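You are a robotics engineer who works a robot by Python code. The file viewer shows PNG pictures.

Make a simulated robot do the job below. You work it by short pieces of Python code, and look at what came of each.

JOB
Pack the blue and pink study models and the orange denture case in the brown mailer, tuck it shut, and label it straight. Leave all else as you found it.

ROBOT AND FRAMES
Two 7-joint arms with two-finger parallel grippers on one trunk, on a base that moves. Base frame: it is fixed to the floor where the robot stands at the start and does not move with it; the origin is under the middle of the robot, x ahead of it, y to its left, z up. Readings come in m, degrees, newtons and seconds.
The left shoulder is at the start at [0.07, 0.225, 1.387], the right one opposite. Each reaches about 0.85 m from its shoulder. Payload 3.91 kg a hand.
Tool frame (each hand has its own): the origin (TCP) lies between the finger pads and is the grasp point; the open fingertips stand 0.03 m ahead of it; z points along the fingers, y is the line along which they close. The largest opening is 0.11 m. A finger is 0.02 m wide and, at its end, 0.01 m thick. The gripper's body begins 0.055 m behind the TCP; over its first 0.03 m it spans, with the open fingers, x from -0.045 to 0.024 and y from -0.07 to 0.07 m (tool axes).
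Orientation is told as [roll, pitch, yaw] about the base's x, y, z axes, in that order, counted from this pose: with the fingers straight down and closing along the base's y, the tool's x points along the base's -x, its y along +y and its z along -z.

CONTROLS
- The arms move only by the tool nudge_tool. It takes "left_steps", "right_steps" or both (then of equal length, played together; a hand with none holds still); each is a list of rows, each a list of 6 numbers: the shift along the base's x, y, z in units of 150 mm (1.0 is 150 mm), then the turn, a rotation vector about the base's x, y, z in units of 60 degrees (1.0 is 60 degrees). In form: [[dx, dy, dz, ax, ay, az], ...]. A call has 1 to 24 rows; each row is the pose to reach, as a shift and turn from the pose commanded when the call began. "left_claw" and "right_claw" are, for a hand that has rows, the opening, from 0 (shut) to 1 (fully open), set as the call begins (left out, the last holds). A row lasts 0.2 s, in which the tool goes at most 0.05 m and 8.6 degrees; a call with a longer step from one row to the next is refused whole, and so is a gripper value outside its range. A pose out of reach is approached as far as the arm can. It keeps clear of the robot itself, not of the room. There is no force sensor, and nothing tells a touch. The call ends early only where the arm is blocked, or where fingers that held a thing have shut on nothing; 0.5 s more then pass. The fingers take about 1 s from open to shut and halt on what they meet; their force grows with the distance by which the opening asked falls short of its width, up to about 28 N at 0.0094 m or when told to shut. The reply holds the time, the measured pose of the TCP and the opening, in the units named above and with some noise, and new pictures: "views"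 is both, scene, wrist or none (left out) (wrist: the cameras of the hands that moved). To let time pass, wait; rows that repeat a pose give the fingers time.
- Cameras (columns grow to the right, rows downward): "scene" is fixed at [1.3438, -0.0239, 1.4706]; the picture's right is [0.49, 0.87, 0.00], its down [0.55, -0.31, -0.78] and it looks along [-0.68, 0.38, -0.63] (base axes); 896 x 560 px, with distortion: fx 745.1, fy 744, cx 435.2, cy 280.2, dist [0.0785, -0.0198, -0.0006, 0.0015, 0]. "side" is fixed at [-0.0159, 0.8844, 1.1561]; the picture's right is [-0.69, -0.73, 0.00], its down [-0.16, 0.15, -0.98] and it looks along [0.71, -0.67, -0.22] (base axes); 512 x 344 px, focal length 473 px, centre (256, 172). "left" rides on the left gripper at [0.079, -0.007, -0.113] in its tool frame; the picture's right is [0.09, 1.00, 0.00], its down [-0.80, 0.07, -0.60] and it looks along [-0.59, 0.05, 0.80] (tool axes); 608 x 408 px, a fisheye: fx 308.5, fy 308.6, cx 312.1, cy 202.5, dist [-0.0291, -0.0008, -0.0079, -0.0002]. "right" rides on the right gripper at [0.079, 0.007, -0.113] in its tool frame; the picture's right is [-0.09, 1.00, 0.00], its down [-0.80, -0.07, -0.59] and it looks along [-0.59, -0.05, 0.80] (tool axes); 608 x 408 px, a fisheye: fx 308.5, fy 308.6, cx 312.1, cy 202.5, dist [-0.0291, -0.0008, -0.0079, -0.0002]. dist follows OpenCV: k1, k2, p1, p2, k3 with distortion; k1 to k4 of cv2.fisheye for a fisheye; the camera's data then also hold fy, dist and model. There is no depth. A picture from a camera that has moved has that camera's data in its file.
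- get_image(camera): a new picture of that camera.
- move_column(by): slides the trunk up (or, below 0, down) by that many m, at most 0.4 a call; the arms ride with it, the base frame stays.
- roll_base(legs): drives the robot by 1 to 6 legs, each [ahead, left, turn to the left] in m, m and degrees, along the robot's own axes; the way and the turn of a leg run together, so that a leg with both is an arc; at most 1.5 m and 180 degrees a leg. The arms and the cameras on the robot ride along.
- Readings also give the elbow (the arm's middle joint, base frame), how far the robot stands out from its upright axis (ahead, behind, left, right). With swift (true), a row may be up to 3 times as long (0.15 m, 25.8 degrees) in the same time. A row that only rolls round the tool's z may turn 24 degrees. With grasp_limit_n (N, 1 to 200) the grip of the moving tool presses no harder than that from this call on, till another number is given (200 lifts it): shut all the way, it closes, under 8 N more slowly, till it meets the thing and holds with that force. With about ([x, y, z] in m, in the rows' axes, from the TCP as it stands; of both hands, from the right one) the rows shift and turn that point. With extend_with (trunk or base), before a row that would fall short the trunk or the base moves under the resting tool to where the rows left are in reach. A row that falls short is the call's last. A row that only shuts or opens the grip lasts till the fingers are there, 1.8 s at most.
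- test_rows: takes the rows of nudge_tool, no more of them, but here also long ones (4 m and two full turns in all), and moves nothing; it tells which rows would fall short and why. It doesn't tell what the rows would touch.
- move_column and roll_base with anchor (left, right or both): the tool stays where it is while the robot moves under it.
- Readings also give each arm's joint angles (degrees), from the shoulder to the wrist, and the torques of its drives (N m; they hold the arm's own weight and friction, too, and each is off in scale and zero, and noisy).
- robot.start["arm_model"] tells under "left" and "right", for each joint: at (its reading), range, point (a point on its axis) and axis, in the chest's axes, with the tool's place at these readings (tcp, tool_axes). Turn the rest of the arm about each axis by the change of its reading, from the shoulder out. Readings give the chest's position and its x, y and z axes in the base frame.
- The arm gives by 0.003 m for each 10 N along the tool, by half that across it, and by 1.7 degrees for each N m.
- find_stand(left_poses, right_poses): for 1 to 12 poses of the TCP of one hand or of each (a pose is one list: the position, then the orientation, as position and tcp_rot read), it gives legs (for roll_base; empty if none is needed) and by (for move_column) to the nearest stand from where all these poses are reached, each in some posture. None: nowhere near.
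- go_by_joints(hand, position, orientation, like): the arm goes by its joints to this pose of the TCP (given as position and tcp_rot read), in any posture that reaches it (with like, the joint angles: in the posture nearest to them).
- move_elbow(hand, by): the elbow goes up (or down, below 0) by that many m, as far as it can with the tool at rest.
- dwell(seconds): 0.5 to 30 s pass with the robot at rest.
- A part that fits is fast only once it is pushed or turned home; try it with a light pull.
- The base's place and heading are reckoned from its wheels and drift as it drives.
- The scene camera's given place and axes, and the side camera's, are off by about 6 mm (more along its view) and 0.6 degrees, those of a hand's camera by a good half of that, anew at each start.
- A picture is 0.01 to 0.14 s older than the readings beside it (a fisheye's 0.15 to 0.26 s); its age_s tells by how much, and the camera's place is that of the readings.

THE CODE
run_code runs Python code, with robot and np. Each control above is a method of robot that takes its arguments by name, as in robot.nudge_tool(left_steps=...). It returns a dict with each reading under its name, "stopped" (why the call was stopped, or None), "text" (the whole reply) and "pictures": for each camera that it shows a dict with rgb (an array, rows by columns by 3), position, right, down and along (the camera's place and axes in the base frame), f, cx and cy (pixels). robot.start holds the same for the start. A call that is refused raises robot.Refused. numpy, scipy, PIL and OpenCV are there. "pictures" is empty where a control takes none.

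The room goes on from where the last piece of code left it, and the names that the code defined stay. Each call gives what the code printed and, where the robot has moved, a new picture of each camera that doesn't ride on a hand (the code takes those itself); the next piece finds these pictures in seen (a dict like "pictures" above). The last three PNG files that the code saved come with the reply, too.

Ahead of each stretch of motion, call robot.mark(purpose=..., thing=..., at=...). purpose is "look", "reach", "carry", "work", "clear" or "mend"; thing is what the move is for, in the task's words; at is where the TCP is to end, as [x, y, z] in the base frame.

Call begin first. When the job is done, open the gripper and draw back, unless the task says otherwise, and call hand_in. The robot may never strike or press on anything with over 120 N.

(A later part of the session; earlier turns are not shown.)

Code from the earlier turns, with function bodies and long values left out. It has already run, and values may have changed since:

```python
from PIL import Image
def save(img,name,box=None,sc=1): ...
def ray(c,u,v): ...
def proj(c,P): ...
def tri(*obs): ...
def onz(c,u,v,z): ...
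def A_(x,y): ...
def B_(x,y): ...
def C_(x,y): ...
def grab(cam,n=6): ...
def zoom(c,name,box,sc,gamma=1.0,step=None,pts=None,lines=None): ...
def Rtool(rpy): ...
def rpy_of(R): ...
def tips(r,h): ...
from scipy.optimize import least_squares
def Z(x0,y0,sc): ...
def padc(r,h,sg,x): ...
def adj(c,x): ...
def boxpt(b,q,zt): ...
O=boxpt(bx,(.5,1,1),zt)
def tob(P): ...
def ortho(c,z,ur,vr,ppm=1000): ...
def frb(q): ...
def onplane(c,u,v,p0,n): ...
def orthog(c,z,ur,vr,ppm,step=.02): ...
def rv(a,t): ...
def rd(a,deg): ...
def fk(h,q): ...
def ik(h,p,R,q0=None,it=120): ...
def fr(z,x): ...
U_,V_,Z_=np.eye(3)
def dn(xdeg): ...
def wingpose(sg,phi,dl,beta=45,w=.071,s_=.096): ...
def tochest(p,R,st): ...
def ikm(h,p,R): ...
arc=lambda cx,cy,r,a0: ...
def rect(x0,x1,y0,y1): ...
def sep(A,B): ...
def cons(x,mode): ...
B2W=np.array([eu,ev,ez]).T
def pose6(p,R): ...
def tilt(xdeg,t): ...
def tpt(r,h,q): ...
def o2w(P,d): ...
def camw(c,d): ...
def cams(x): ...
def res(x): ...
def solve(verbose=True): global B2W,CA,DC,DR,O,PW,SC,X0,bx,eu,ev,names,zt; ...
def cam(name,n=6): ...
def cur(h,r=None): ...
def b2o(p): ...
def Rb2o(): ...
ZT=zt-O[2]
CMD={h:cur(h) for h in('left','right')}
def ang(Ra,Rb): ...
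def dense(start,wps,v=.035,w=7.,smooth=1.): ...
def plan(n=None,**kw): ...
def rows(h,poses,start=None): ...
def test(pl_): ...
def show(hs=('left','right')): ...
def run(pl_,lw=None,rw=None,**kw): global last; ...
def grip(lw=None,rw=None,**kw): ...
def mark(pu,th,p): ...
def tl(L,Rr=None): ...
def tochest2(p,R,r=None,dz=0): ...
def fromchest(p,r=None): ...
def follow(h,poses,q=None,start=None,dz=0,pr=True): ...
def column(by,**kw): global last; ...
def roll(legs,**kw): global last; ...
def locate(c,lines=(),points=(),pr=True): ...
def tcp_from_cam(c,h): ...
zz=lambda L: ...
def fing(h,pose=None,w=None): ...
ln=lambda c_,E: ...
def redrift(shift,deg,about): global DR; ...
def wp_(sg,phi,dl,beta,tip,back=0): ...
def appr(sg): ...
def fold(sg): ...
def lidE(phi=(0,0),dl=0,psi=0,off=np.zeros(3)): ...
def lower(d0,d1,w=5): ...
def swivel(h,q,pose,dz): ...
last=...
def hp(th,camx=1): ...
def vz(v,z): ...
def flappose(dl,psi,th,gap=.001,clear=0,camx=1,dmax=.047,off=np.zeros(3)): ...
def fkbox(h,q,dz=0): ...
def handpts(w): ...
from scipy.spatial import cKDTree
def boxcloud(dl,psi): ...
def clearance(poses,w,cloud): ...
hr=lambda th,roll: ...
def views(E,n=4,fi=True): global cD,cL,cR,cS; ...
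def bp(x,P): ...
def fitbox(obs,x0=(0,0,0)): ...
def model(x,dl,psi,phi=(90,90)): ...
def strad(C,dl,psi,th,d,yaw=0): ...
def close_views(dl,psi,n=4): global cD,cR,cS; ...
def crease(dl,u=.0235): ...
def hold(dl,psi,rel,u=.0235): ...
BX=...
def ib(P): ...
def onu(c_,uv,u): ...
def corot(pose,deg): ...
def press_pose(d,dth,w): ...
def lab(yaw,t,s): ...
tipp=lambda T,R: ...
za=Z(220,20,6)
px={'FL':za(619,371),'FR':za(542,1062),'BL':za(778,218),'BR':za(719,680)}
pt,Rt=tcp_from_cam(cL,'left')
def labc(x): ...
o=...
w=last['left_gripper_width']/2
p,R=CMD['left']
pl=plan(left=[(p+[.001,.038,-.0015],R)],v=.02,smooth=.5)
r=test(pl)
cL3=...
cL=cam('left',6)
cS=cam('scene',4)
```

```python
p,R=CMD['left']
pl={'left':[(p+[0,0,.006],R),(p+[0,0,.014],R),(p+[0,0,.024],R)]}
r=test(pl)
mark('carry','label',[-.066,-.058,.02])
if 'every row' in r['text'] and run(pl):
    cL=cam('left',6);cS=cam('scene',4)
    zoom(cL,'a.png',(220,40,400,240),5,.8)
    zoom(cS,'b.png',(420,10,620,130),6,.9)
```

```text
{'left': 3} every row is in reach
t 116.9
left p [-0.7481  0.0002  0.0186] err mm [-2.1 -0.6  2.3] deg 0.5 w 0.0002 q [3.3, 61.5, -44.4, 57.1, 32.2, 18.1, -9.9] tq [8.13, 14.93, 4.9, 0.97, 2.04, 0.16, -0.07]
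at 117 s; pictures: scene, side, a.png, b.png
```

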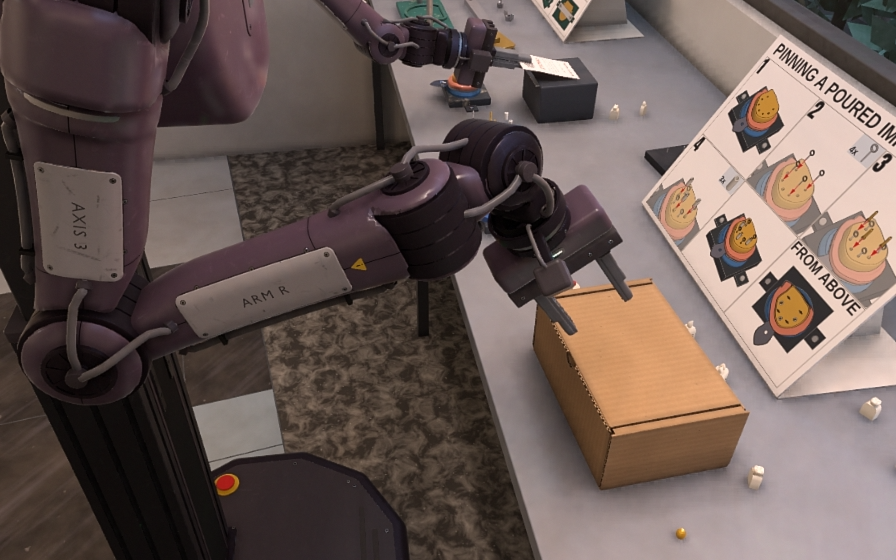

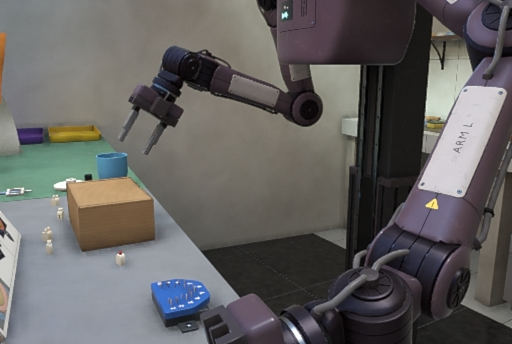

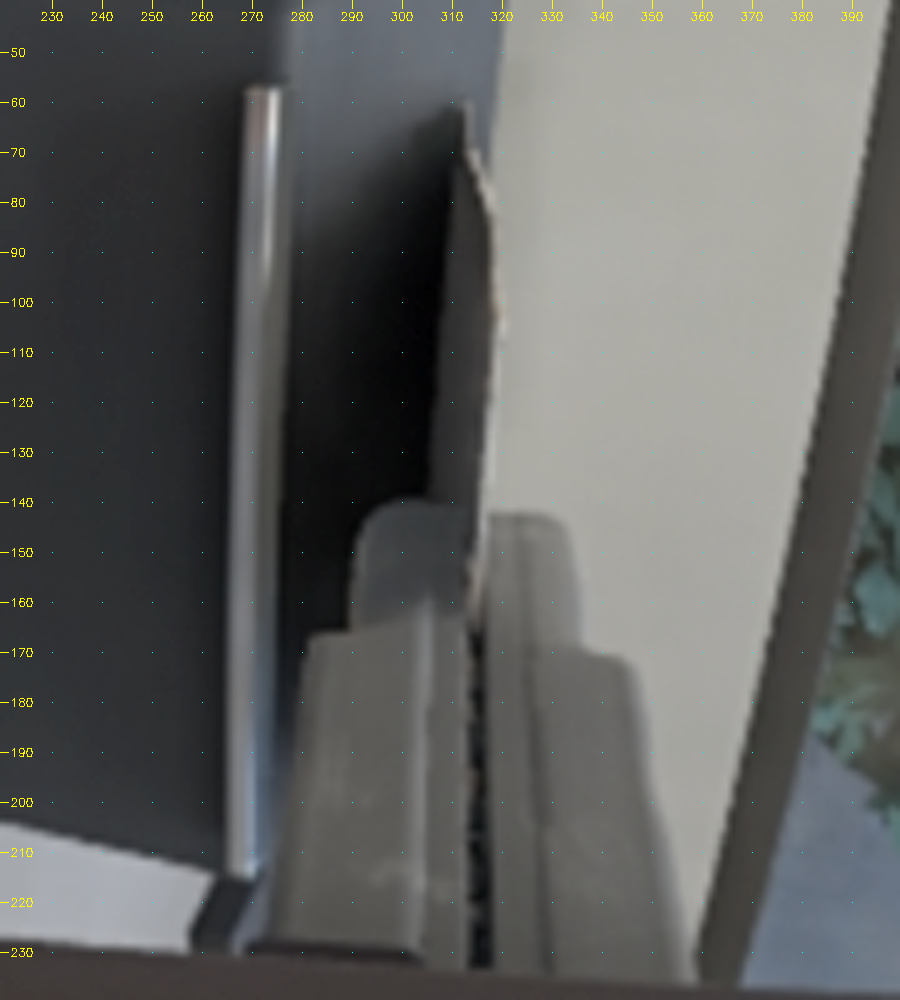

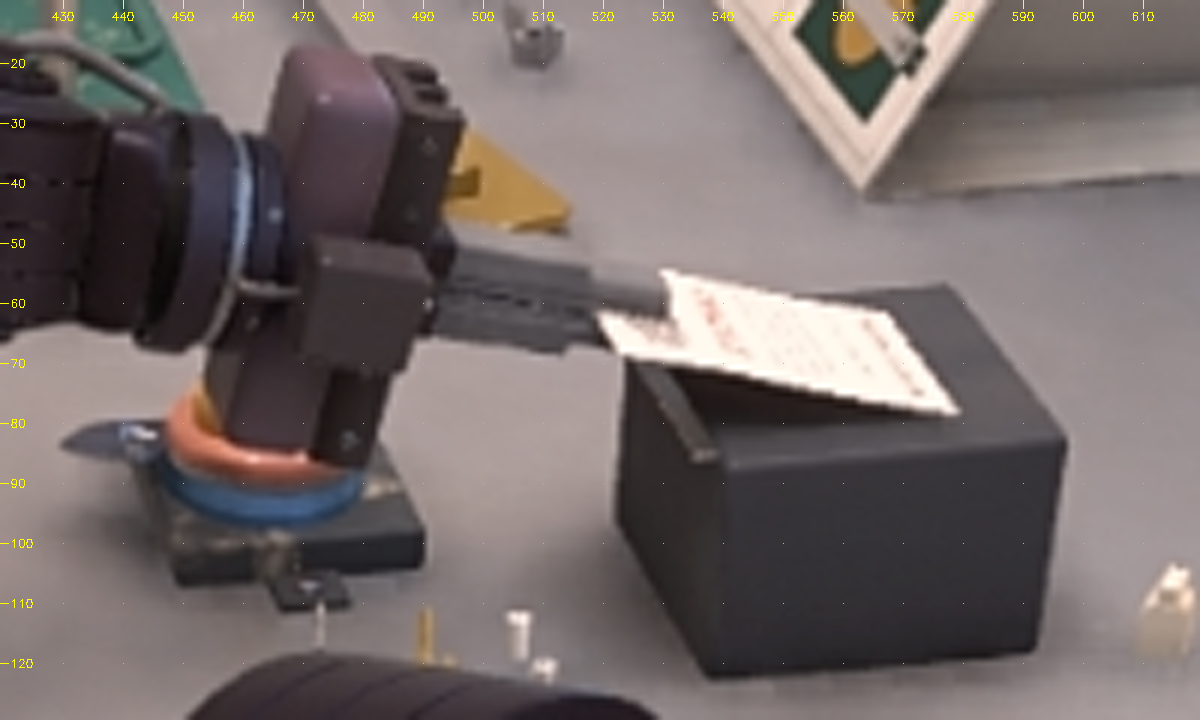

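```python
from scipy.ndimage import map_coordinates,gaussian_filter1d
def sample(c,P,ch):
    uv=proj(c,np.array([frb(p) for p in P.reshape(-1,3)]));img=c['rgb'].astype(float)@np.array(ch,float)
    return map_coordinates(img,[uv[:,1],uv[:,0]],order=3,mode='nearest').reshape(P.shape[:-1])
def edgefit(c,A,B,kind,ch=(.33,.33,.33),half=.005,n=25):
    """edge near segment A-B (box frame); searched horizontally across. kind: 'min','up','down' (towards the left of A->B)"""
    A=np.array(A,float);B=np.array(B,float);d=(B-A);nn=np.cross(Z_,d);nn/=np.linalg.norm(nn)
    s=np.linspace(0,1,n);t=np.arange(-half,half,.0001)
    I=sample(c,A+s[:,None,None]*d+t[None,:,None]*nn,ch)
    G=-gaussian_filter1d(I,4,axis=1) if kind=='min' else gaussian_filter1d(I,6,axis=1,order=1)*(1 if kind=='up' else -1)
    off=t[G.argmax(1)];L=np.linalg.norm(d[:2])
    o=least_squares(lambda x:x[0]+x[1]*(s-.5)*L-off,[np.median(off),0],loss='cauchy',f_scale=.0003)
    mid=A+d/2+nn*o.x[0];a=np.degrees(np.arctan2(d[1],d[0])+np.arctan(o.x[1]))
    return mid,(a+45)%90-45,float(np.median(np.abs(o.fun)))*1e3,A+s[:,None]*d+off[:,None]*nn
cS=cam('scene',8);cR=cam('right',12)
for nm,c in(('scene',cS),('right',cR)):
    for k,(A,B,kind,ch) in {'gapR':((.0985,-.13,.001),(.0985,-.01,.001),'min',(.33,.33,.33)),'gapL':((-.0985,-.12,.001),(-.0985,-.01,.001),'min',(.33,.33,.33)),
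        'back':((-.035,0,.002),(.095,0,.002),'down',(1,0,-1)),'front':((.02,-.1441,0),(.095,-.1441,0),'up',(.33,.33,.33)),
        'frontbot':((-.09,-.1441,ZT),(.095,-.1441,ZT),'up',(1,0,-1)),'rightrim':((.1086,-.13,0),(.1086,-.01,0),'up',(.33,.33,.33))}.items():
        m,a,e,_=edgefit(c,bp(BX,A),bp(BX,B),kind,ch);print(nm,k,ib(m),'%.2f'%a,'%.2f'%e)
Image.fromarray(np.hstack([orthog(c,O[2]+.002,(-.125,.125),(-.15,.04),2600) for c in(cS,cR)])).save('a.png')
```

```text
scene gapR [ 0.0993 -0.07    0.001 ] 3.06 0.05
scene gapL [-0.0983 -0.065   0.001 ] 3.06 0.09
scene back [ 0.03   -0.0021  0.002 ] 3.11 0.08
scene front [ 0.0575 -0.1438  0.    ] 3.18 0.23
scene frontbot [ 0.0025 -0.1432 -0.0871] 2.93 0.12
scene rightrim [ 0.1086 -0.07    0.    ] 2.94 0.06
right gapR [ 0.0975 -0.07    0.001 ] 3.23 0.04
right gapL [-0.1   -0.065  0.001] 3.40 0.07
right back [0.03  0.    0.002] 4.02 0.50
right front [ 0.0575 -0.1423  0.    ] 3.09 0.31
right frontbot [ 0.0025 -0.1418 -0.0871] 3.30 0.10
right rightrim [ 0.1067 -0.07    0.    ] 3.14 0.47
at 117 s; pictures: a.png
```

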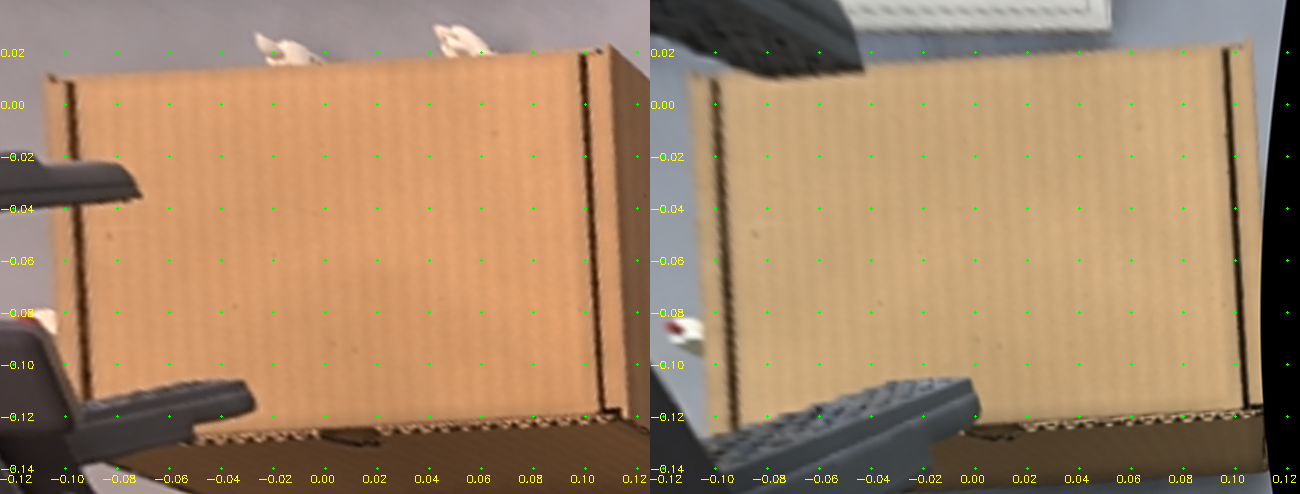

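```python
LC=bp(BX,[0,-.0705,0]);BX=np.array([0,0,3.1]);BX[:2]=(LC-bp(BX,[0,-.0705,0]))[:2];print(LC,BX)
DL=rd(Z_,BX[2])@U_;RP=lab(-90+BX[2],13,-1)
T=LC-.0385*DL
wps=[tipp([-.735,.02,.065],lab(-2,13,-1))+(.025,),tipp([-.42,-.015,.085],lab(-45,13,-1)),tipp([-.17,-.058,.08],lab(-82,13,-1))]
pl=plan(left=wps+[tipp(T+[0,0,.062],RP)+(.03,)],v=.045,w=7.5)
follow('left',wps+[tipp(T+[0,0,.062],RP)])
r=test(pl)
H=handpts(.052)@CMD['right'][1].T+CMD['right'][0]
print(clearance(pl['left'][-6:],0.0,H))
labpts=np.array([[x,0,z] for x in np.linspace(-.039,.039,9) for z in np.linspace(.011,.126,12)])
print([round(1e3*cKDTree(H).query(labpts@R_.T+p_)[0].min()) for p_,R_ in pl['left'][-7:]])
```

```text
[ 0.0027 -0.0531  0.    ] [-0.0011  0.0173  3.1   ]
   [-0.736 -0.009  0.072] [ -3.  73. -43.  71.  35.  12.  -6.] e 0.0000 elbow [-0.68 -0.45  0.35]
   [-0.441 -0.036  0.092] [  8.  73. -51.  97.  14.  26. -32.] e 0.0000 elbow [-0.68 -0.43  0.35]
   [-0.199 -0.062  0.087] [ 36.  47. -67.  88. -22.  32. -53.] e 0.0000 elbow [-0.6  -0.33  0.28]
   [-0.065 -0.057  0.069] [ 42.  25. -73.  74. -24.  27. -55.] e 0.0000 elbow [-0.5  -0.27  0.25]
{'left': 21} every row is in reach
[168. 139. 112.  86.  69.  64.]
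[118, 87, 67, 58, 55, 53, 52]
at 117 s; pictures: scene, side
```

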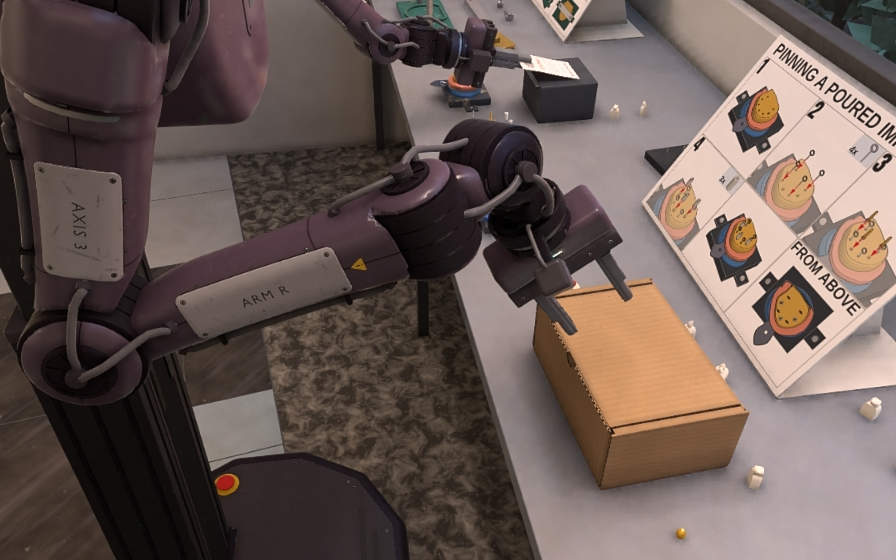

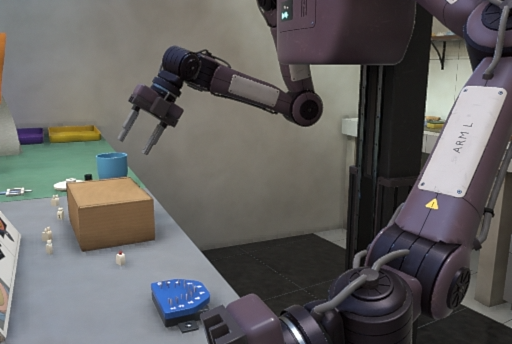

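```python
wps=[tipp([-.738,.02,.075],lab(-2,13,-1))+(.025,),tipp([-.42,-.015,.095],lab(-45,13,-1)),tipp([-.17,-.058,.092],lab(-82,13,-1))]
pl=plan(left=wps+[tipp(T+[0,0,.078],RP)+(.03,)],v=.045,w=7.5)
r=test(pl)
if 'every row' in r['text'] and run(pl):
    cL=cam('left',6);cS=cam('scene',6);cR=cam('right',10);cD=cam('side',4)
    zoom(cL,'a.png',(120,0,420,260),4,.8)
    zoom(cS,'b.png',(510,200,770,480),4,.9)
    zoom(cR,'c.png',(200,0,440,260),4,.9)
```

```text
{'left': 22} every row is in reach
t 121.7
left p [-0.0655 -0.0577  0.084 ] err mm [-0.5 -0.9 -0.8] deg 0.2 w 0.0002 q [41.2, 27.5, -70.0, 78.5, -26.2, 24.3, -54.9] tq [16.55, -0.9, 5.53, 7.32, 1.21, 0.95, -0.06]
at 122 s; pictures: scene, side, a.png, b.png, c.png
```

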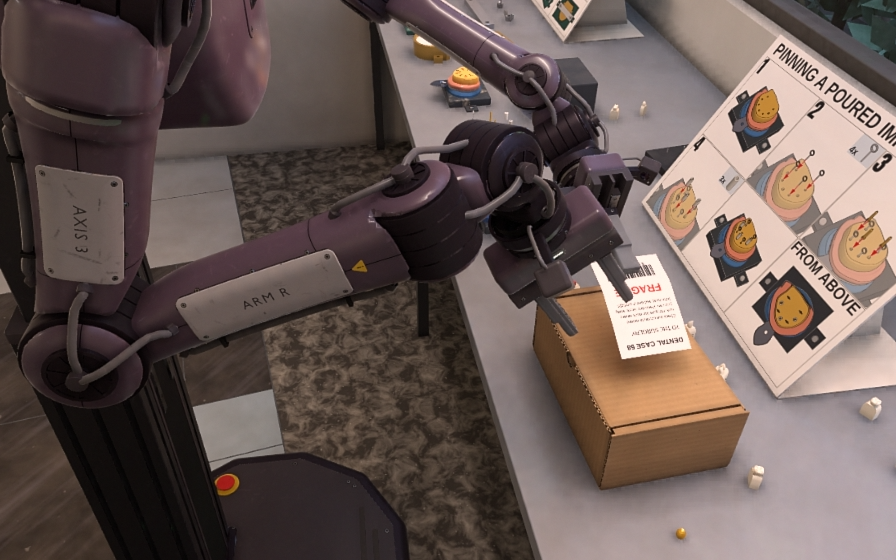

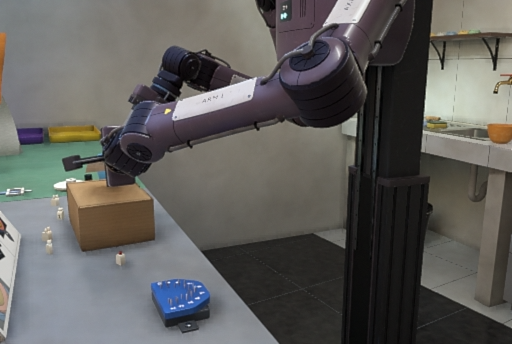

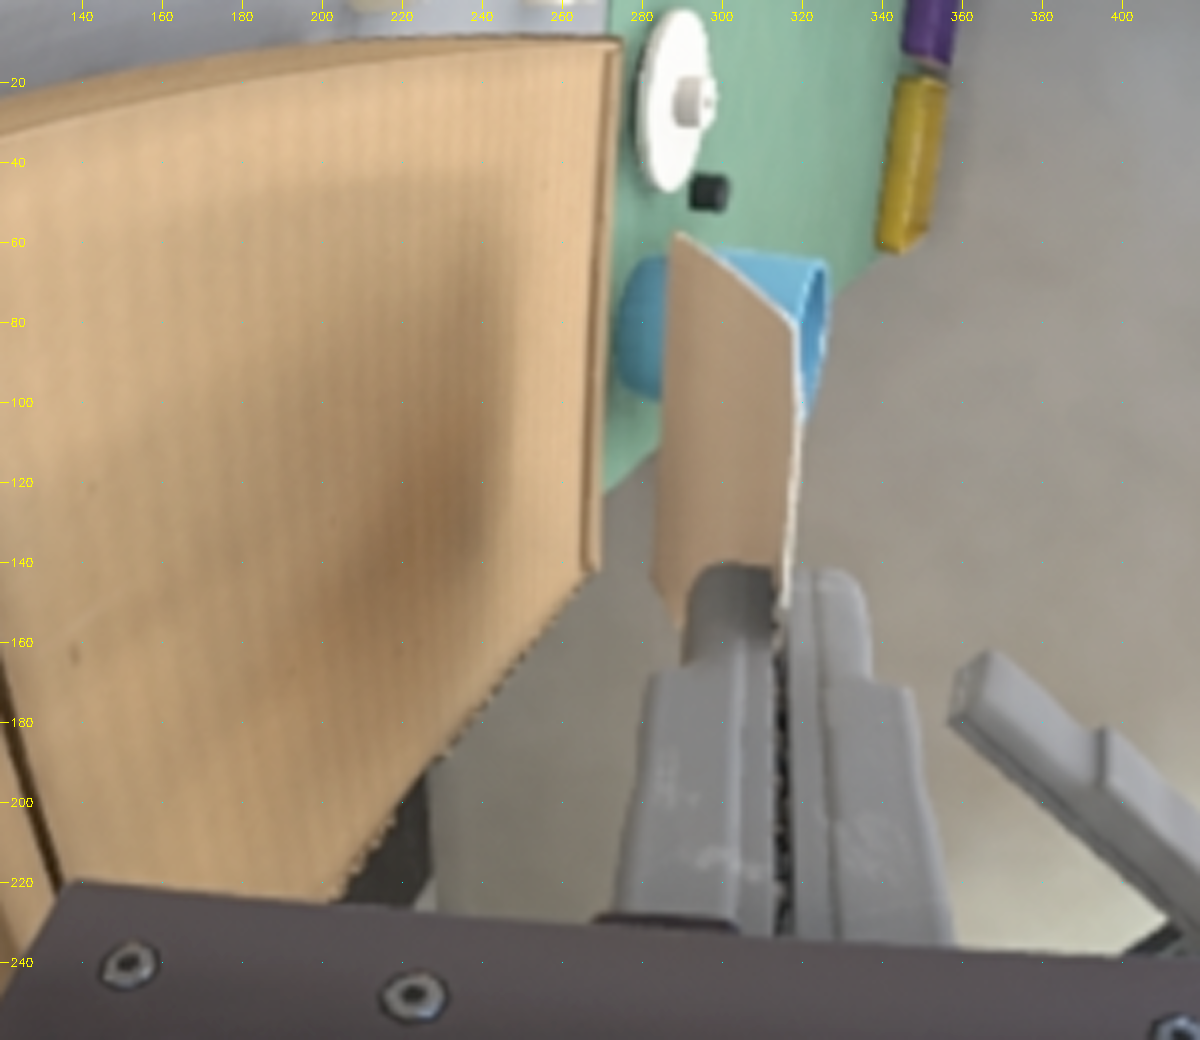

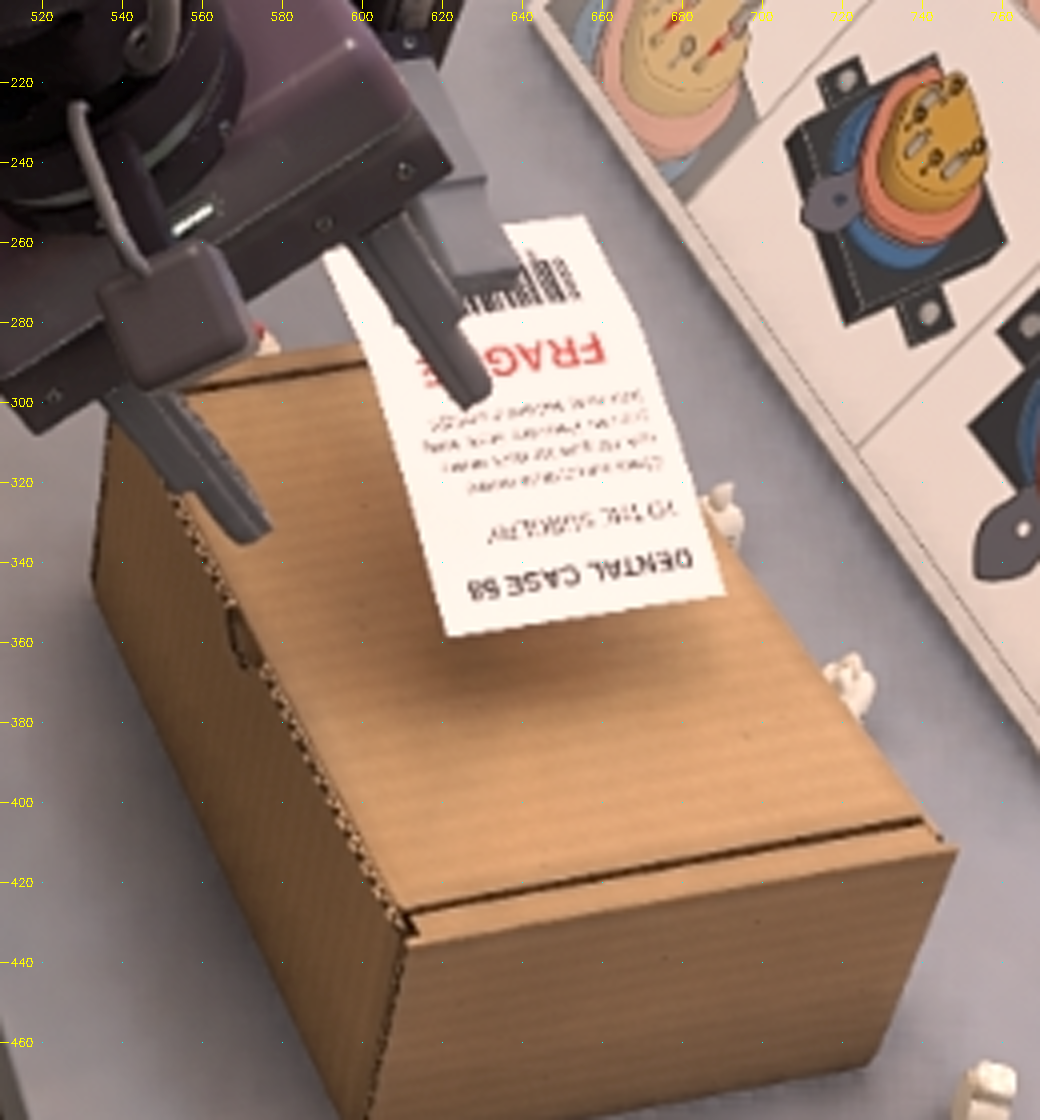

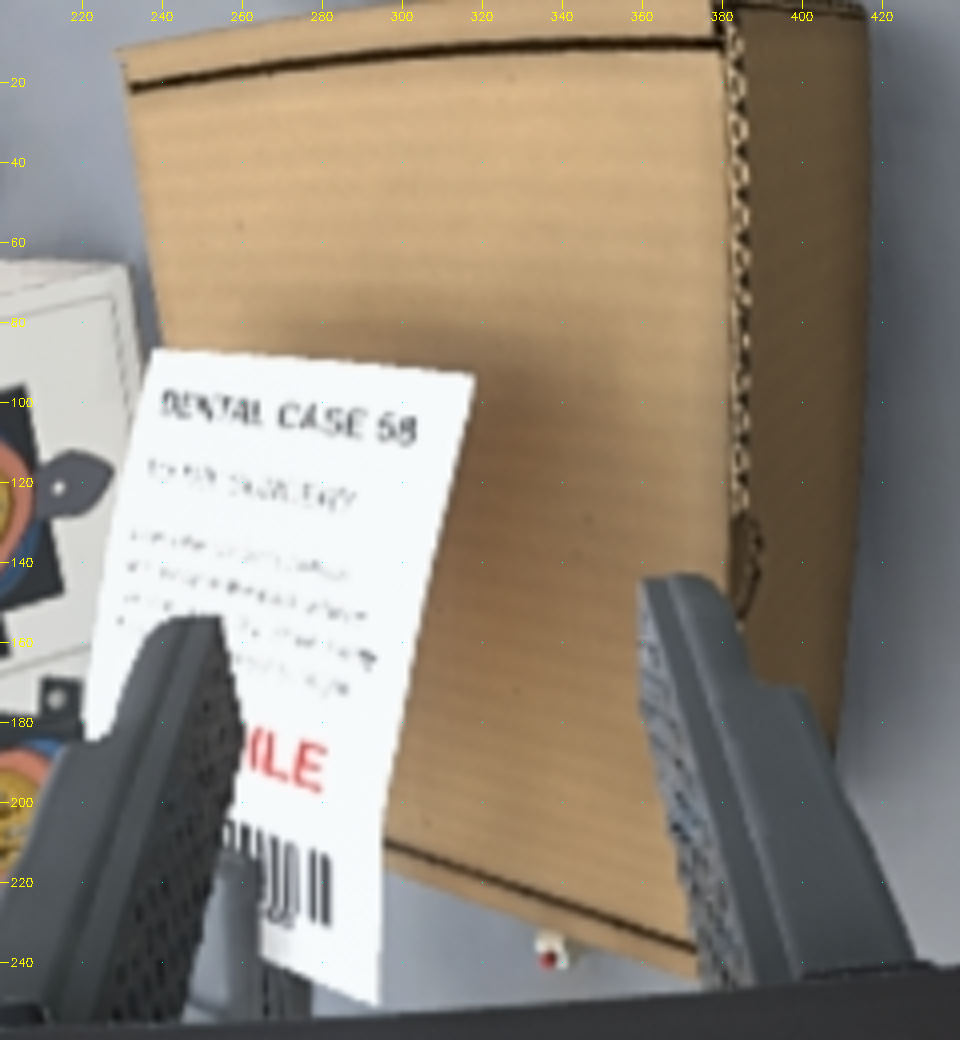

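```python
zl=Z(120,0,4);zs=Z(510,200,4);zr=Z(200,0,4)
ob=[(cL,'BL',zl(678,231)),(cL,'BR',zl(650,580)),(cL,'1L',zl(797,324)),
(cS,'FL',zs(584,215)),(cS,'BL',zs(727,594)),(cS,'BR',zs(447,637)),(cS,'1L',zs(637,312)),
(cR,'BL',zr(152,349)),(cR,'BR',zr(475,375)),(cR,'FR',zr(379,1007)),(cR,'1R',zr(384,822))]
def labm(x):
    Q=rd(Z_,x[3])@rd(U_,x[4]);c=np.array(x[:3]);out={}
    for i,k in enumerate('F12B'):
        out[k+'L']=c+Q@[0,x[8]/2,0];out[k+'R']=c+Q@[0,-x[8]/2,0]
        if i<3: c=c+Q@np.array([np.cos(np.radians(x[5+i])),0,-np.sin(np.radians(x[5+i]))])*x[9]/3
    return out
o=least_squares(lambda x:np.concatenate([proj(c,frb(labm(x)[k]))-uv for c,k,uv in ob]+[[(x[7]-x[6]-4)/1.]]),[-.055,-.056,.082,3,0,13,28,32,.078,.115],x_scale=[.001]*3+[1]*5+[.001]*2);print(o.x,np.round(o.fun,1))
for k,v in labm(o.x).items(): print(k,ib(v)-[0,-.0705,0])
for k in('BL','BR'): 
    P,e=tri(*[(c,*uv) for c,kk,uv in ob if kk==k]);print(k,ib(tob(P))-[0,-.0705,0],e)
pt,Rt=tcp_from_cam(cL,'left');print('tip',ib(pt+.03*Rt[:,2])-[0,-.0705,0],np.degrees(np.arctan2(Rt[1,2],Rt[0,2])),np.degrees(np.arcsin(Rt[2,0])));show()
LM=o.x
```

```text
[-0.0601 -0.0555  0.079   1.9975  0.3606 10.459  27.0965 31.0952  0.0763  0.1159] [-0.5 -0.5 -0.3  0.7 -0.3  0.5 -0.6 -1.3  0.2 -1.2 -0.3 -1.   0.3  0.6 -0.3 -1.4  0.3 -0.3  0.1 -0.9 -0.8  0.1 -0. ]
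FL [-0.0621  0.0392  0.0792]
FR [-0.0636 -0.0371  0.0787]
1L [-0.0241  0.0385  0.0722]
1R [-0.0256 -0.0378  0.0717]
2L [0.0103 0.0379 0.0546]
2R [ 0.0088 -0.0383  0.0541]
BL [0.0434 0.0374 0.0347]
BR [ 0.0419 -0.0388  0.0342]
BL [0.0433 0.037  0.0346] [0.0005, 0.0012, 0.0011]
BR [ 0.0423 -0.0386  0.034 ] [0.0003, 0.0006, 0.0006]
tip [-0.0392 -0.0019  0.0773] 3.0145126222717806 -0.289468551050261
left p [-0.0655 -0.0577  0.084 ] err mm [-0.5 -0.9 -0.8] deg 0.2 w 0.0002 q [41.2, 27.5, -70.0, 78.5, -26.2, 24.3, -54.9] tq [16.55, -0.9, 5.53, 7.32, 1.21, 0.95, -0.06]
right p [ 0.0285 -0.1306  0.1132] err mm [ 1.5  1.4 -1.8] deg 0.5 w 0.0522 q [-19.0, 3.0, 2.4, 131.8, -35.1, -77.5, -60.1] tq [3.93, -0.56, 0.67, 8.84, 0.25, 0.44, -0.1]
at 122 s; pictures: none, as the robot has not moved
```

```python
M=labm(LM);mix=lambda a,b,s:a+(b-a)*s
for nm,c in(('scene',cS),('right',cR)):
    m,a,e,_=edgefit(c,bp(BX,(.0985,-.13,.001)),bp(BX,(.0985,-.01,.001)),'min');print(nm,'gapR %.2f %.2f'%(a,e),ib(m))
    m,a,e,_=edgefit(c,mix(M['BR'],M['BL'],.05),mix(M['BR'],M['BL'],.92),'up',(0,0,1),half=.003);print(nm,'far edge %.2f %.2f'%(a,e),ib(m))
    m,a,e,_=edgefit(c,mix(M['1R'],M['BR'],.05),mix(M['1R'],M['BR'],.95),'up',(0,0,1),half=.003);print(nm,'near side %.2f %.2f'%(a,e),ib(m))
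m,a,e,_=edgefit(cS,mix(M['1L'],M['BL'],.05),mix(M['1L'],M['BL'],.95),'down',(0,1,0),half=.003);print('scene far side %.2f %.2f'%(a,e),ib(m))
# the label in the hand's own frame, before the pinch and now
for nm,c,px in(('before',cL3,{'BL':Z(240,40,5)(525,107),'BR':Z(240,40,5)(470,545)}),('now',cL,{'BL':zl(678,231),'BR':zl(650,580)})):
    pt,Rt=tcp_from_cam(c,'left')
    for k,uv in px.items():
        o_,d_=ray(c,*uv);o_=Rt.T@(tob(o_)-pt);d_=Rt.T@B2W.T@d_;zz=.1215 if nm=='before' else .121
        print(nm,k,o_+d_*(zz-o_[2])/d_[2])
```

```text
scene gapR 3.03 0.06 [ 0.0993 -0.07    0.001 ]
scene far edge 2.08 0.11 [ 0.044  -0.0724  0.0344]
scene near side 2.00 0.10 [ 0.0082 -0.1084  0.053 ]
right gapR 3.35 0.04 [ 0.0961 -0.07    0.001 ]
right far edge 2.83 0.07 [ 0.042  -0.0723  0.0344]
right near side 2.36 0.23 [ 0.0082 -0.1085  0.053 ]
scene far side 1.98 0.13 [ 0.0096 -0.0329  0.0534]
before BL [0.04   0.0199 0.1215]
before BR [-0.0373  0.0205  0.1215]
now BL [ 0.039  -0.0224  0.121 ]
now BR [-0.0371 -0.0239  0.121 ]
at 122 s; pictures: none, as the robot has not moved
```

```python
p,R=CMD['left'];Q=rd(Z_,.9);cen=bp(BX,[-.01,-.0705,0])
p1=cen+Q@(p-cen);R1=Q@R
LW=[(p1+.015*DL+[0,0,-.0325],R1,.014),(p1+.0108*DL+[0,0,-.045],R1,.008),(p1+.0092*DL+[0,0,-.056],R1,.008)]
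RPr=rd(Z_,BX[2])@hp(31)
CP=np.array([0,.009,.029])
prs=lambda u,z,v=-.0705:(bp(BX,[u,v,z])-RPr@CP,RPr)
pl=plan(left=LW,right=[prs(.04,.028)],smooth=.5)
r=test(pl)
for (pL,RL_),(pr_,Rr_) in zip(pl['left'],pl['right']): print(ib(pL+.03*RL_[:,2]),ib(pr_+Rr_@CP),clearance([(pL,RL_)],0,handpts(.03)@Rr_.T+pr_))
```

```text
{'left': 7, 'right': 7} every row is in reach
[-0.0359 -0.0706  0.0723] [ 0.0211 -0.1382  0.0825] [56.]
[-0.0304 -0.0707  0.0605] [ 0.024  -0.128   0.0742] [50.]
[-0.0252 -0.0709  0.0488] [ 0.028  -0.1136  0.0627] [45.]
[-0.0253 -0.0709  0.0402] [ 0.032  -0.0992  0.0511] [47.]
[-0.0275 -0.0709  0.033 ] [ 0.036  -0.0849  0.0396] [52.]
[-0.0288 -0.0709  0.0256] [ 0.0389 -0.0746  0.0313] [55.]
[-0.0293 -0.0709  0.022 ] [ 0.04   -0.0705  0.028 ] [57.]
at 122 s; pictures: scene, side
```

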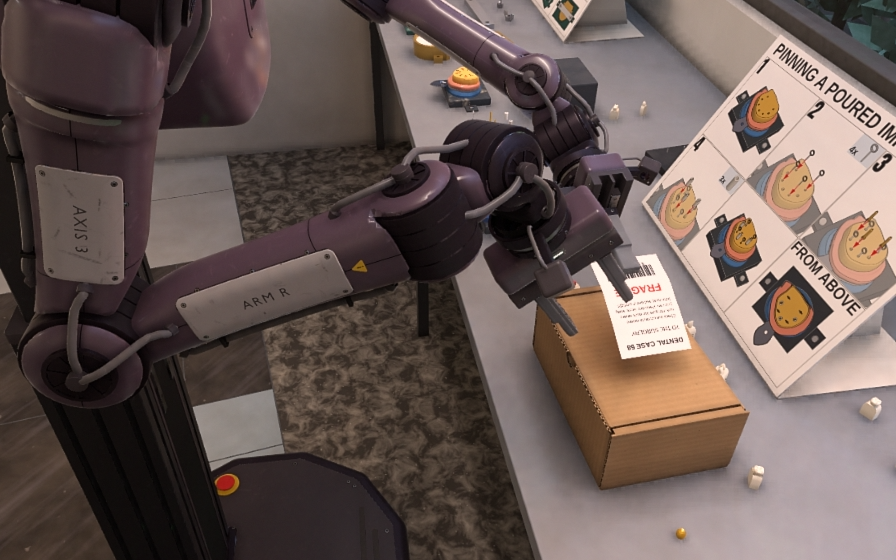

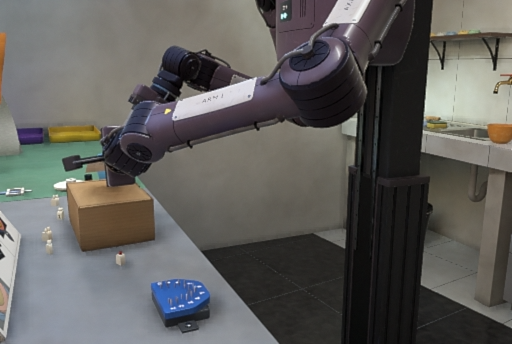

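```python
mark('carry','label',pl['left'][-1][0])
if run(pl,rw=0.0):
    cL=cam('left',8);cS=cam('scene',6);cR=cam('right',10)
    zoom(cL,'a.png',(180,0,440,260),4,.8)
    zoom(cS,'b.png',(510,220,770,480),4,.9)
    zoom(cR,'c.png',(180,0,460,260),4,.9)
    for h,c in(('left',cL),('right',cR)): print(h,1e3*(tcp_from_cam(c,h)[0]-CMD[h][0]))
```

```text
t 124.3
left p [-0.0576 -0.0586  0.0301] err mm [-1.9 -1.4  1.3] deg 0.4 w 0.0002 q [39.4, 22.0, -72.8, 67.8, -23.2, 28.3, -59.2] tq [16.42, -0.96, 4.74, 7.29, 0.99, 1.12, -0.09]
right p [ 0.0443 -0.0582  0.0552] err mm [ 1.3 -0.  -2.3] deg 0.4 w 0.0001 q [-6.0, 8.8, -0.9, 111.6, -30.7, -71.3, -59.7] tq [7.55, 0.5, 1.81, 9.34, 0.24, 0.39, -0.12]
left [-0.6394 -1.8636  0.859 ]
right [ 2.4742  0.9775 -2.4161]
at 124 s; pictures: scene, side, a.png, b.png, c.png
```

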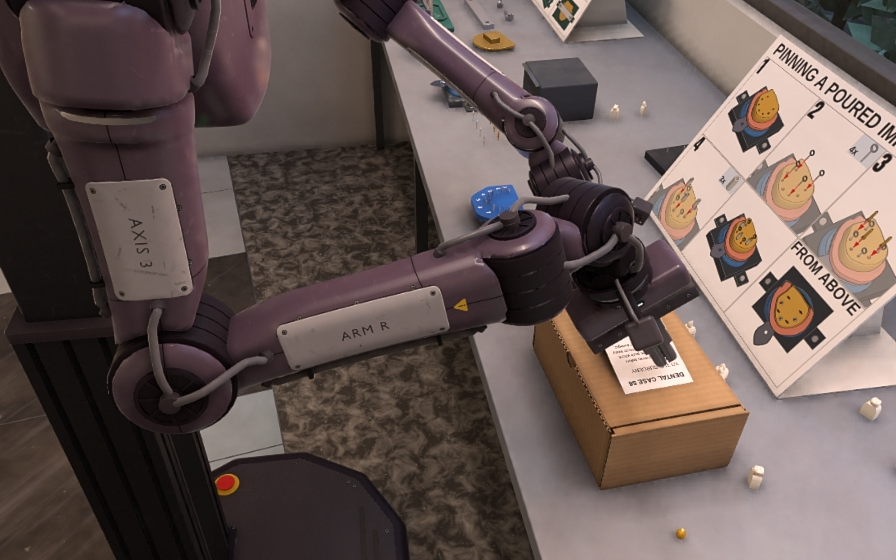

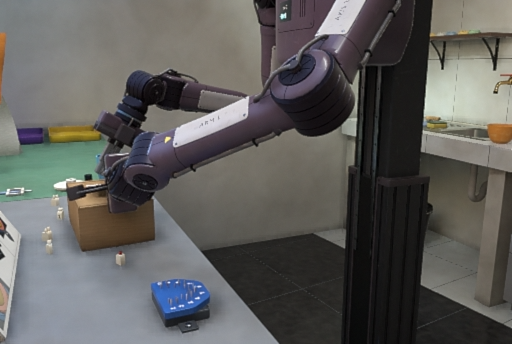

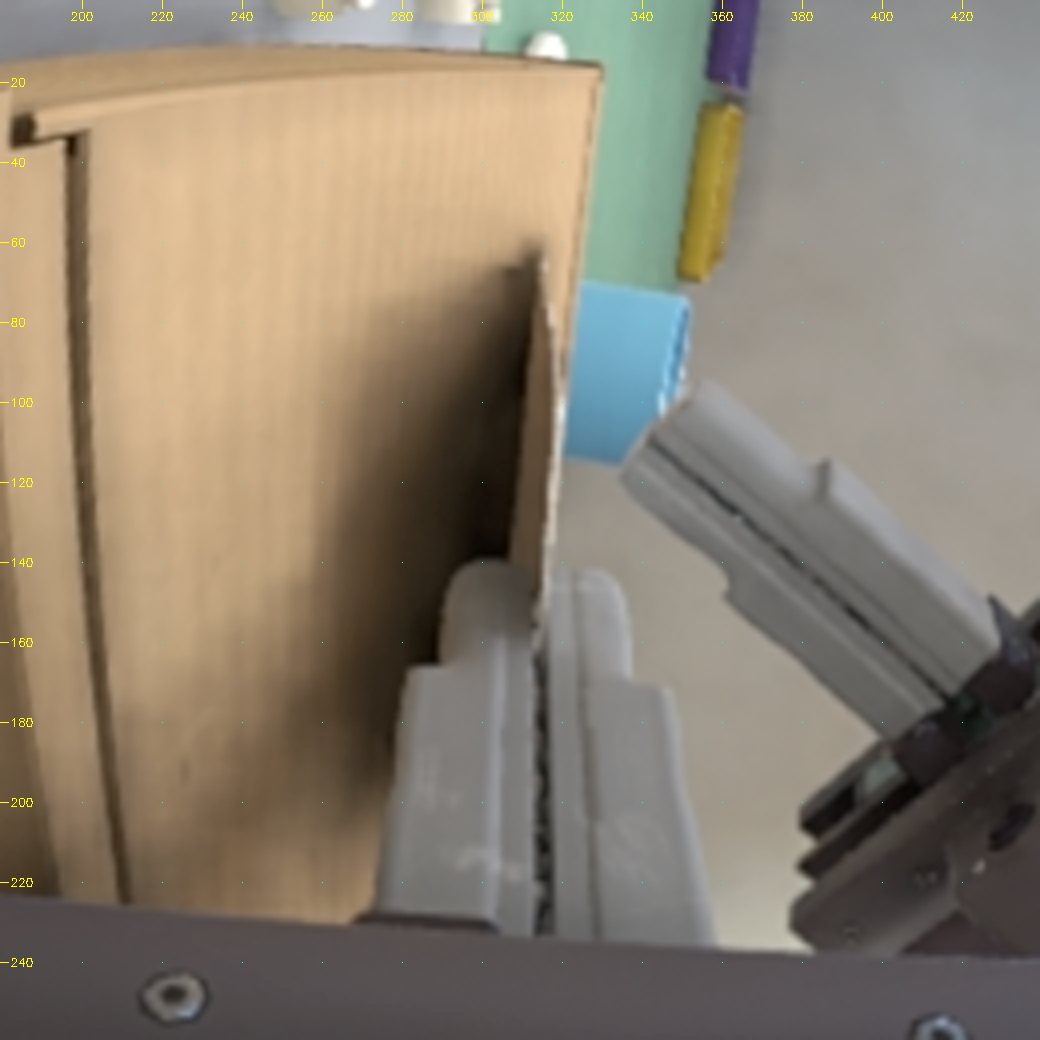

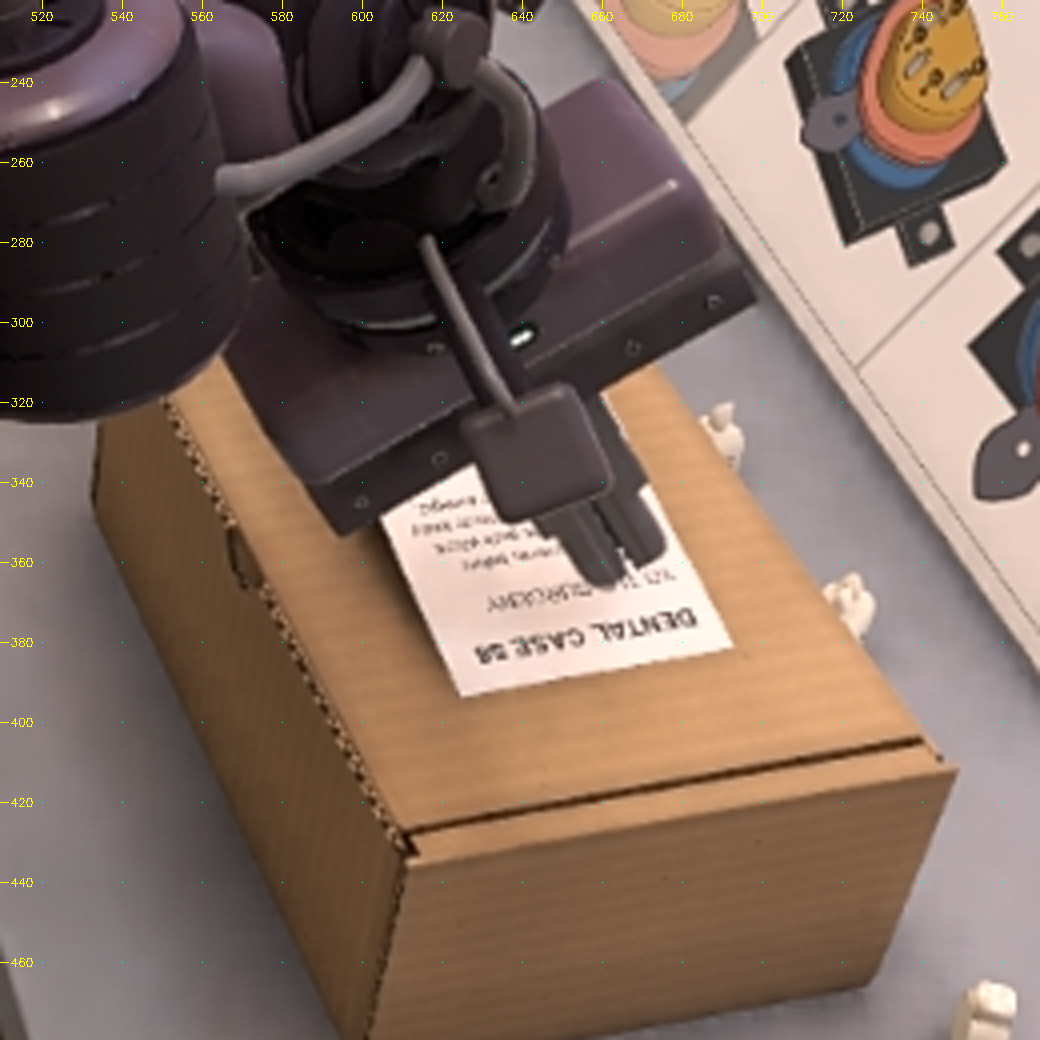

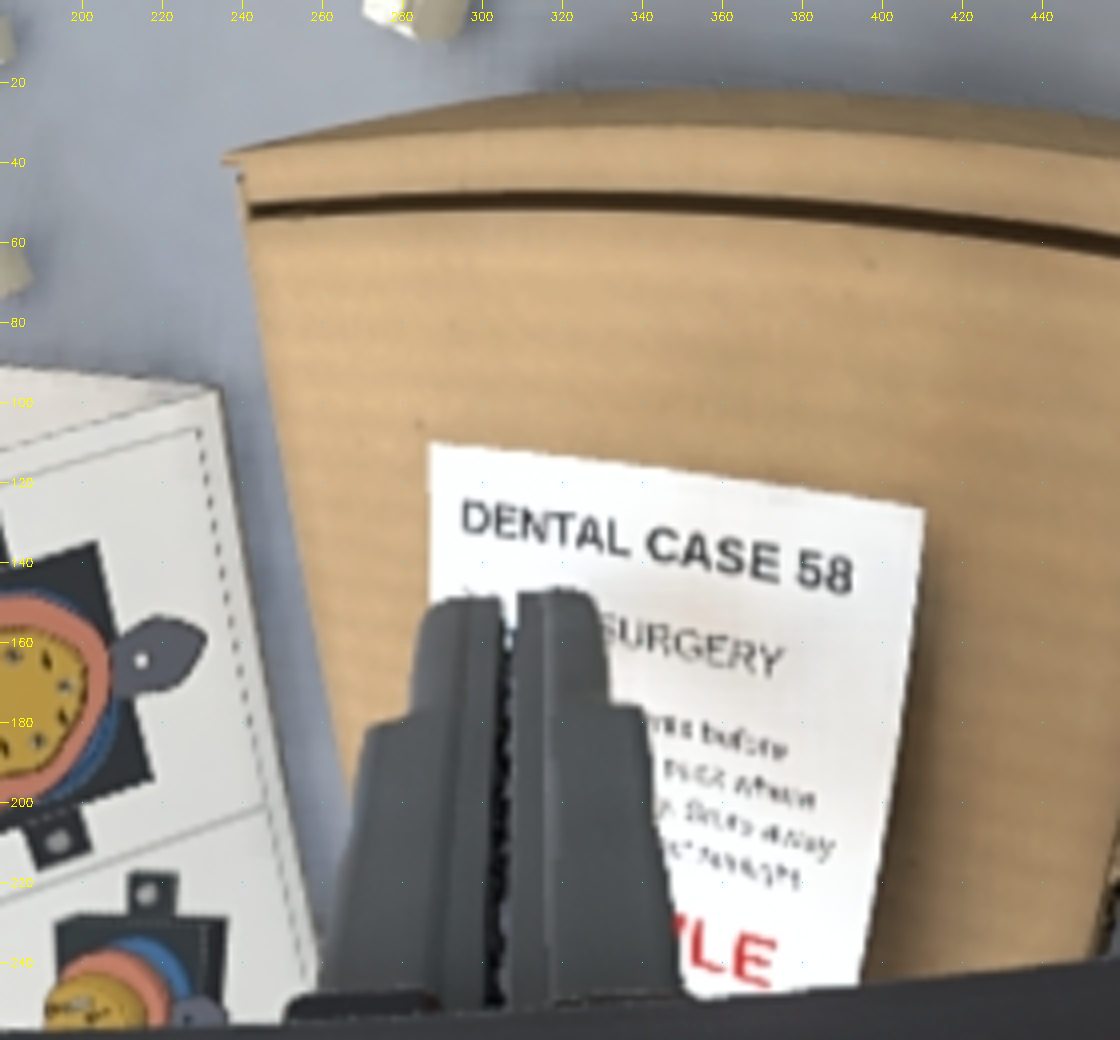

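```python
for nm,c in(('scene',cS),('right',cR)):
    m,a,e,_=edgefit(c,bp(BX,(.0985,-.11,.0015)),bp(BX,(.0985,-.03,.0015)),'min');print(nm,'gapR %.2f %.2f'%(a,e),ib(m))
    m,a,e,_=edgefit(c,bp(BX,(.059,-.105,.002)),bp(BX,(.059,-.037,.002)),'up',(0,0,1));print(nm,'far edge %.2f %.2f'%(a,e),ib(m))
zl=Z(180,0,4);zs=Z(510,220,4);zr=Z(180,0,4)
for k,o_ in {'BL':[(cL,*zl(541,255)),(cS,*zs(733,646)),(cR,*zr(429,442))],'BR':[(cS,*zs(463,697)),(cR,*zr(924,510))],'tipgap':[(cL,*zl(647,437)),(cR,*zr(510,594))]}.items():
    P,e=tri(*o_);print(k,ib(tob(P)),e)
pt,Rt=tcp_from_cam(cR,'right');print('right contact',ib(pt+Rt@CP));pt,Rt=tcp_from_cam(cL,'left');print('left tip',ib(pt+.03*Rt[:,2]))
```

```text
scene gapR 3.07 0.05 [ 0.0996 -0.07    0.0015]
scene far edge 3.46 0.12 [ 0.0616 -0.071   0.002 ]
right gapR 3.31 0.03 [ 0.0987 -0.07    0.0015]
right far edge 3.87 0.07 [ 0.0616 -0.071   0.002 ]
BL [ 0.0602 -0.0335  0.0006] [0.003, 0.0008, 0.0023]
BR [ 0.0609 -0.1072 -0.    ] [0.0003, 0.0003]
tipgap [ 0.0514 -0.0642  0.0264] [0.0032, 0.0032]
right contact [ 0.0425 -0.0697  0.0256]
left tip [-0.0301 -0.0728  0.0228]
at 124 s; pictures: none, as the robot has not moved
```

```python
p,R=CMD['left'];Q=rd(Z_,-.4);cen=bp(BX,[.04,-.0705,0]);p1=cen+Q@(p-cen);R1=Q@R
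pl={'left':[(p1,R1),(p1+[0,0,-.001],R1),(p1+.0005*DL+[0,0,-.002],R1),(p1+.0012*DL+[0,0,-.002],R1)],'right':[prs(.04,z) for z in(.018,.009,.0045,.002)]}
r=test(pl)
mark('work','label',pl['right'][-1][0])
if 'every row' in r['text'] and run(pl):
    cL=cam('left',8);cS=cam('scene',6);cR=cam('right',10)
    zoom(cL,'a.png',(180,0,440,260),4,.8)
    zoom(cS,'b.png',(510,220,770,480),4,.9)
    zoom(cR,'c.png',(200,0,500,260),4,.9)
    for h,c in(('left',cL),('right',cR)): print(h,1e3*(tcp_from_cam(c,h)[0]-CMD[h][0]))
    for nm,c in(('scene',cS),('right',cR)):
        m,a,e,_=edgefit(c,bp(BX,(.0985,-.11,.0015)),bp(BX,(.0985,-.03,.0015)),'min');print(nm,'gapR %.2f %.2f'%(a,e),ib(m))
        m,a,e,_=edgefit(c,bp(BX,(.061,-.105,.002)),bp(BX,(.061,-.037,.002)),'up',(0,0,1));print(nm,'far edge %.2f %.2f'%(a,e),ib(m))
```

```text
{'left': 4, 'right': 4} every row is in reach
t 125.5
left p [-0.055  -0.057   0.0288] err mm [-0.5 -0.6  2. ] deg 0.3 w 0.0002 q [39.9, 21.3, -73.2, 66.3, -23.5, 29.3, -59.5] tq [17.01, -0.38, 4.86, 7.17, 0.94, 1.08, -0.04]
right p [ 0.0444 -0.0573  0.0312] err mm [ 1.4  0.9 -0.3] deg 0.4 w 0.0 q [-6.6, 12.8, -4.5, 108.6, -26.4, -66.8, -59.1] tq [6.11, 1.19, 1.85, 7.8, 0.18, 0.27, -0.06]
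left [-0.2738 -1.3017  0.8419]
right [ 2.9685  0.0852 -0.6515]
scene gapR 3.38 0.09 [ 0.1003 -0.07    0.0015]
scene far edge 3.62 0.13 [ 0.062 -0.071  0.002]
right gapR 3.55 0.04 [ 0.0983 -0.07    0.0015]
right far edge 3.65 0.08 [ 0.0605 -0.071   0.002 ]
at 125 s; pictures: scene, side, a.png, b.png, c.png
```

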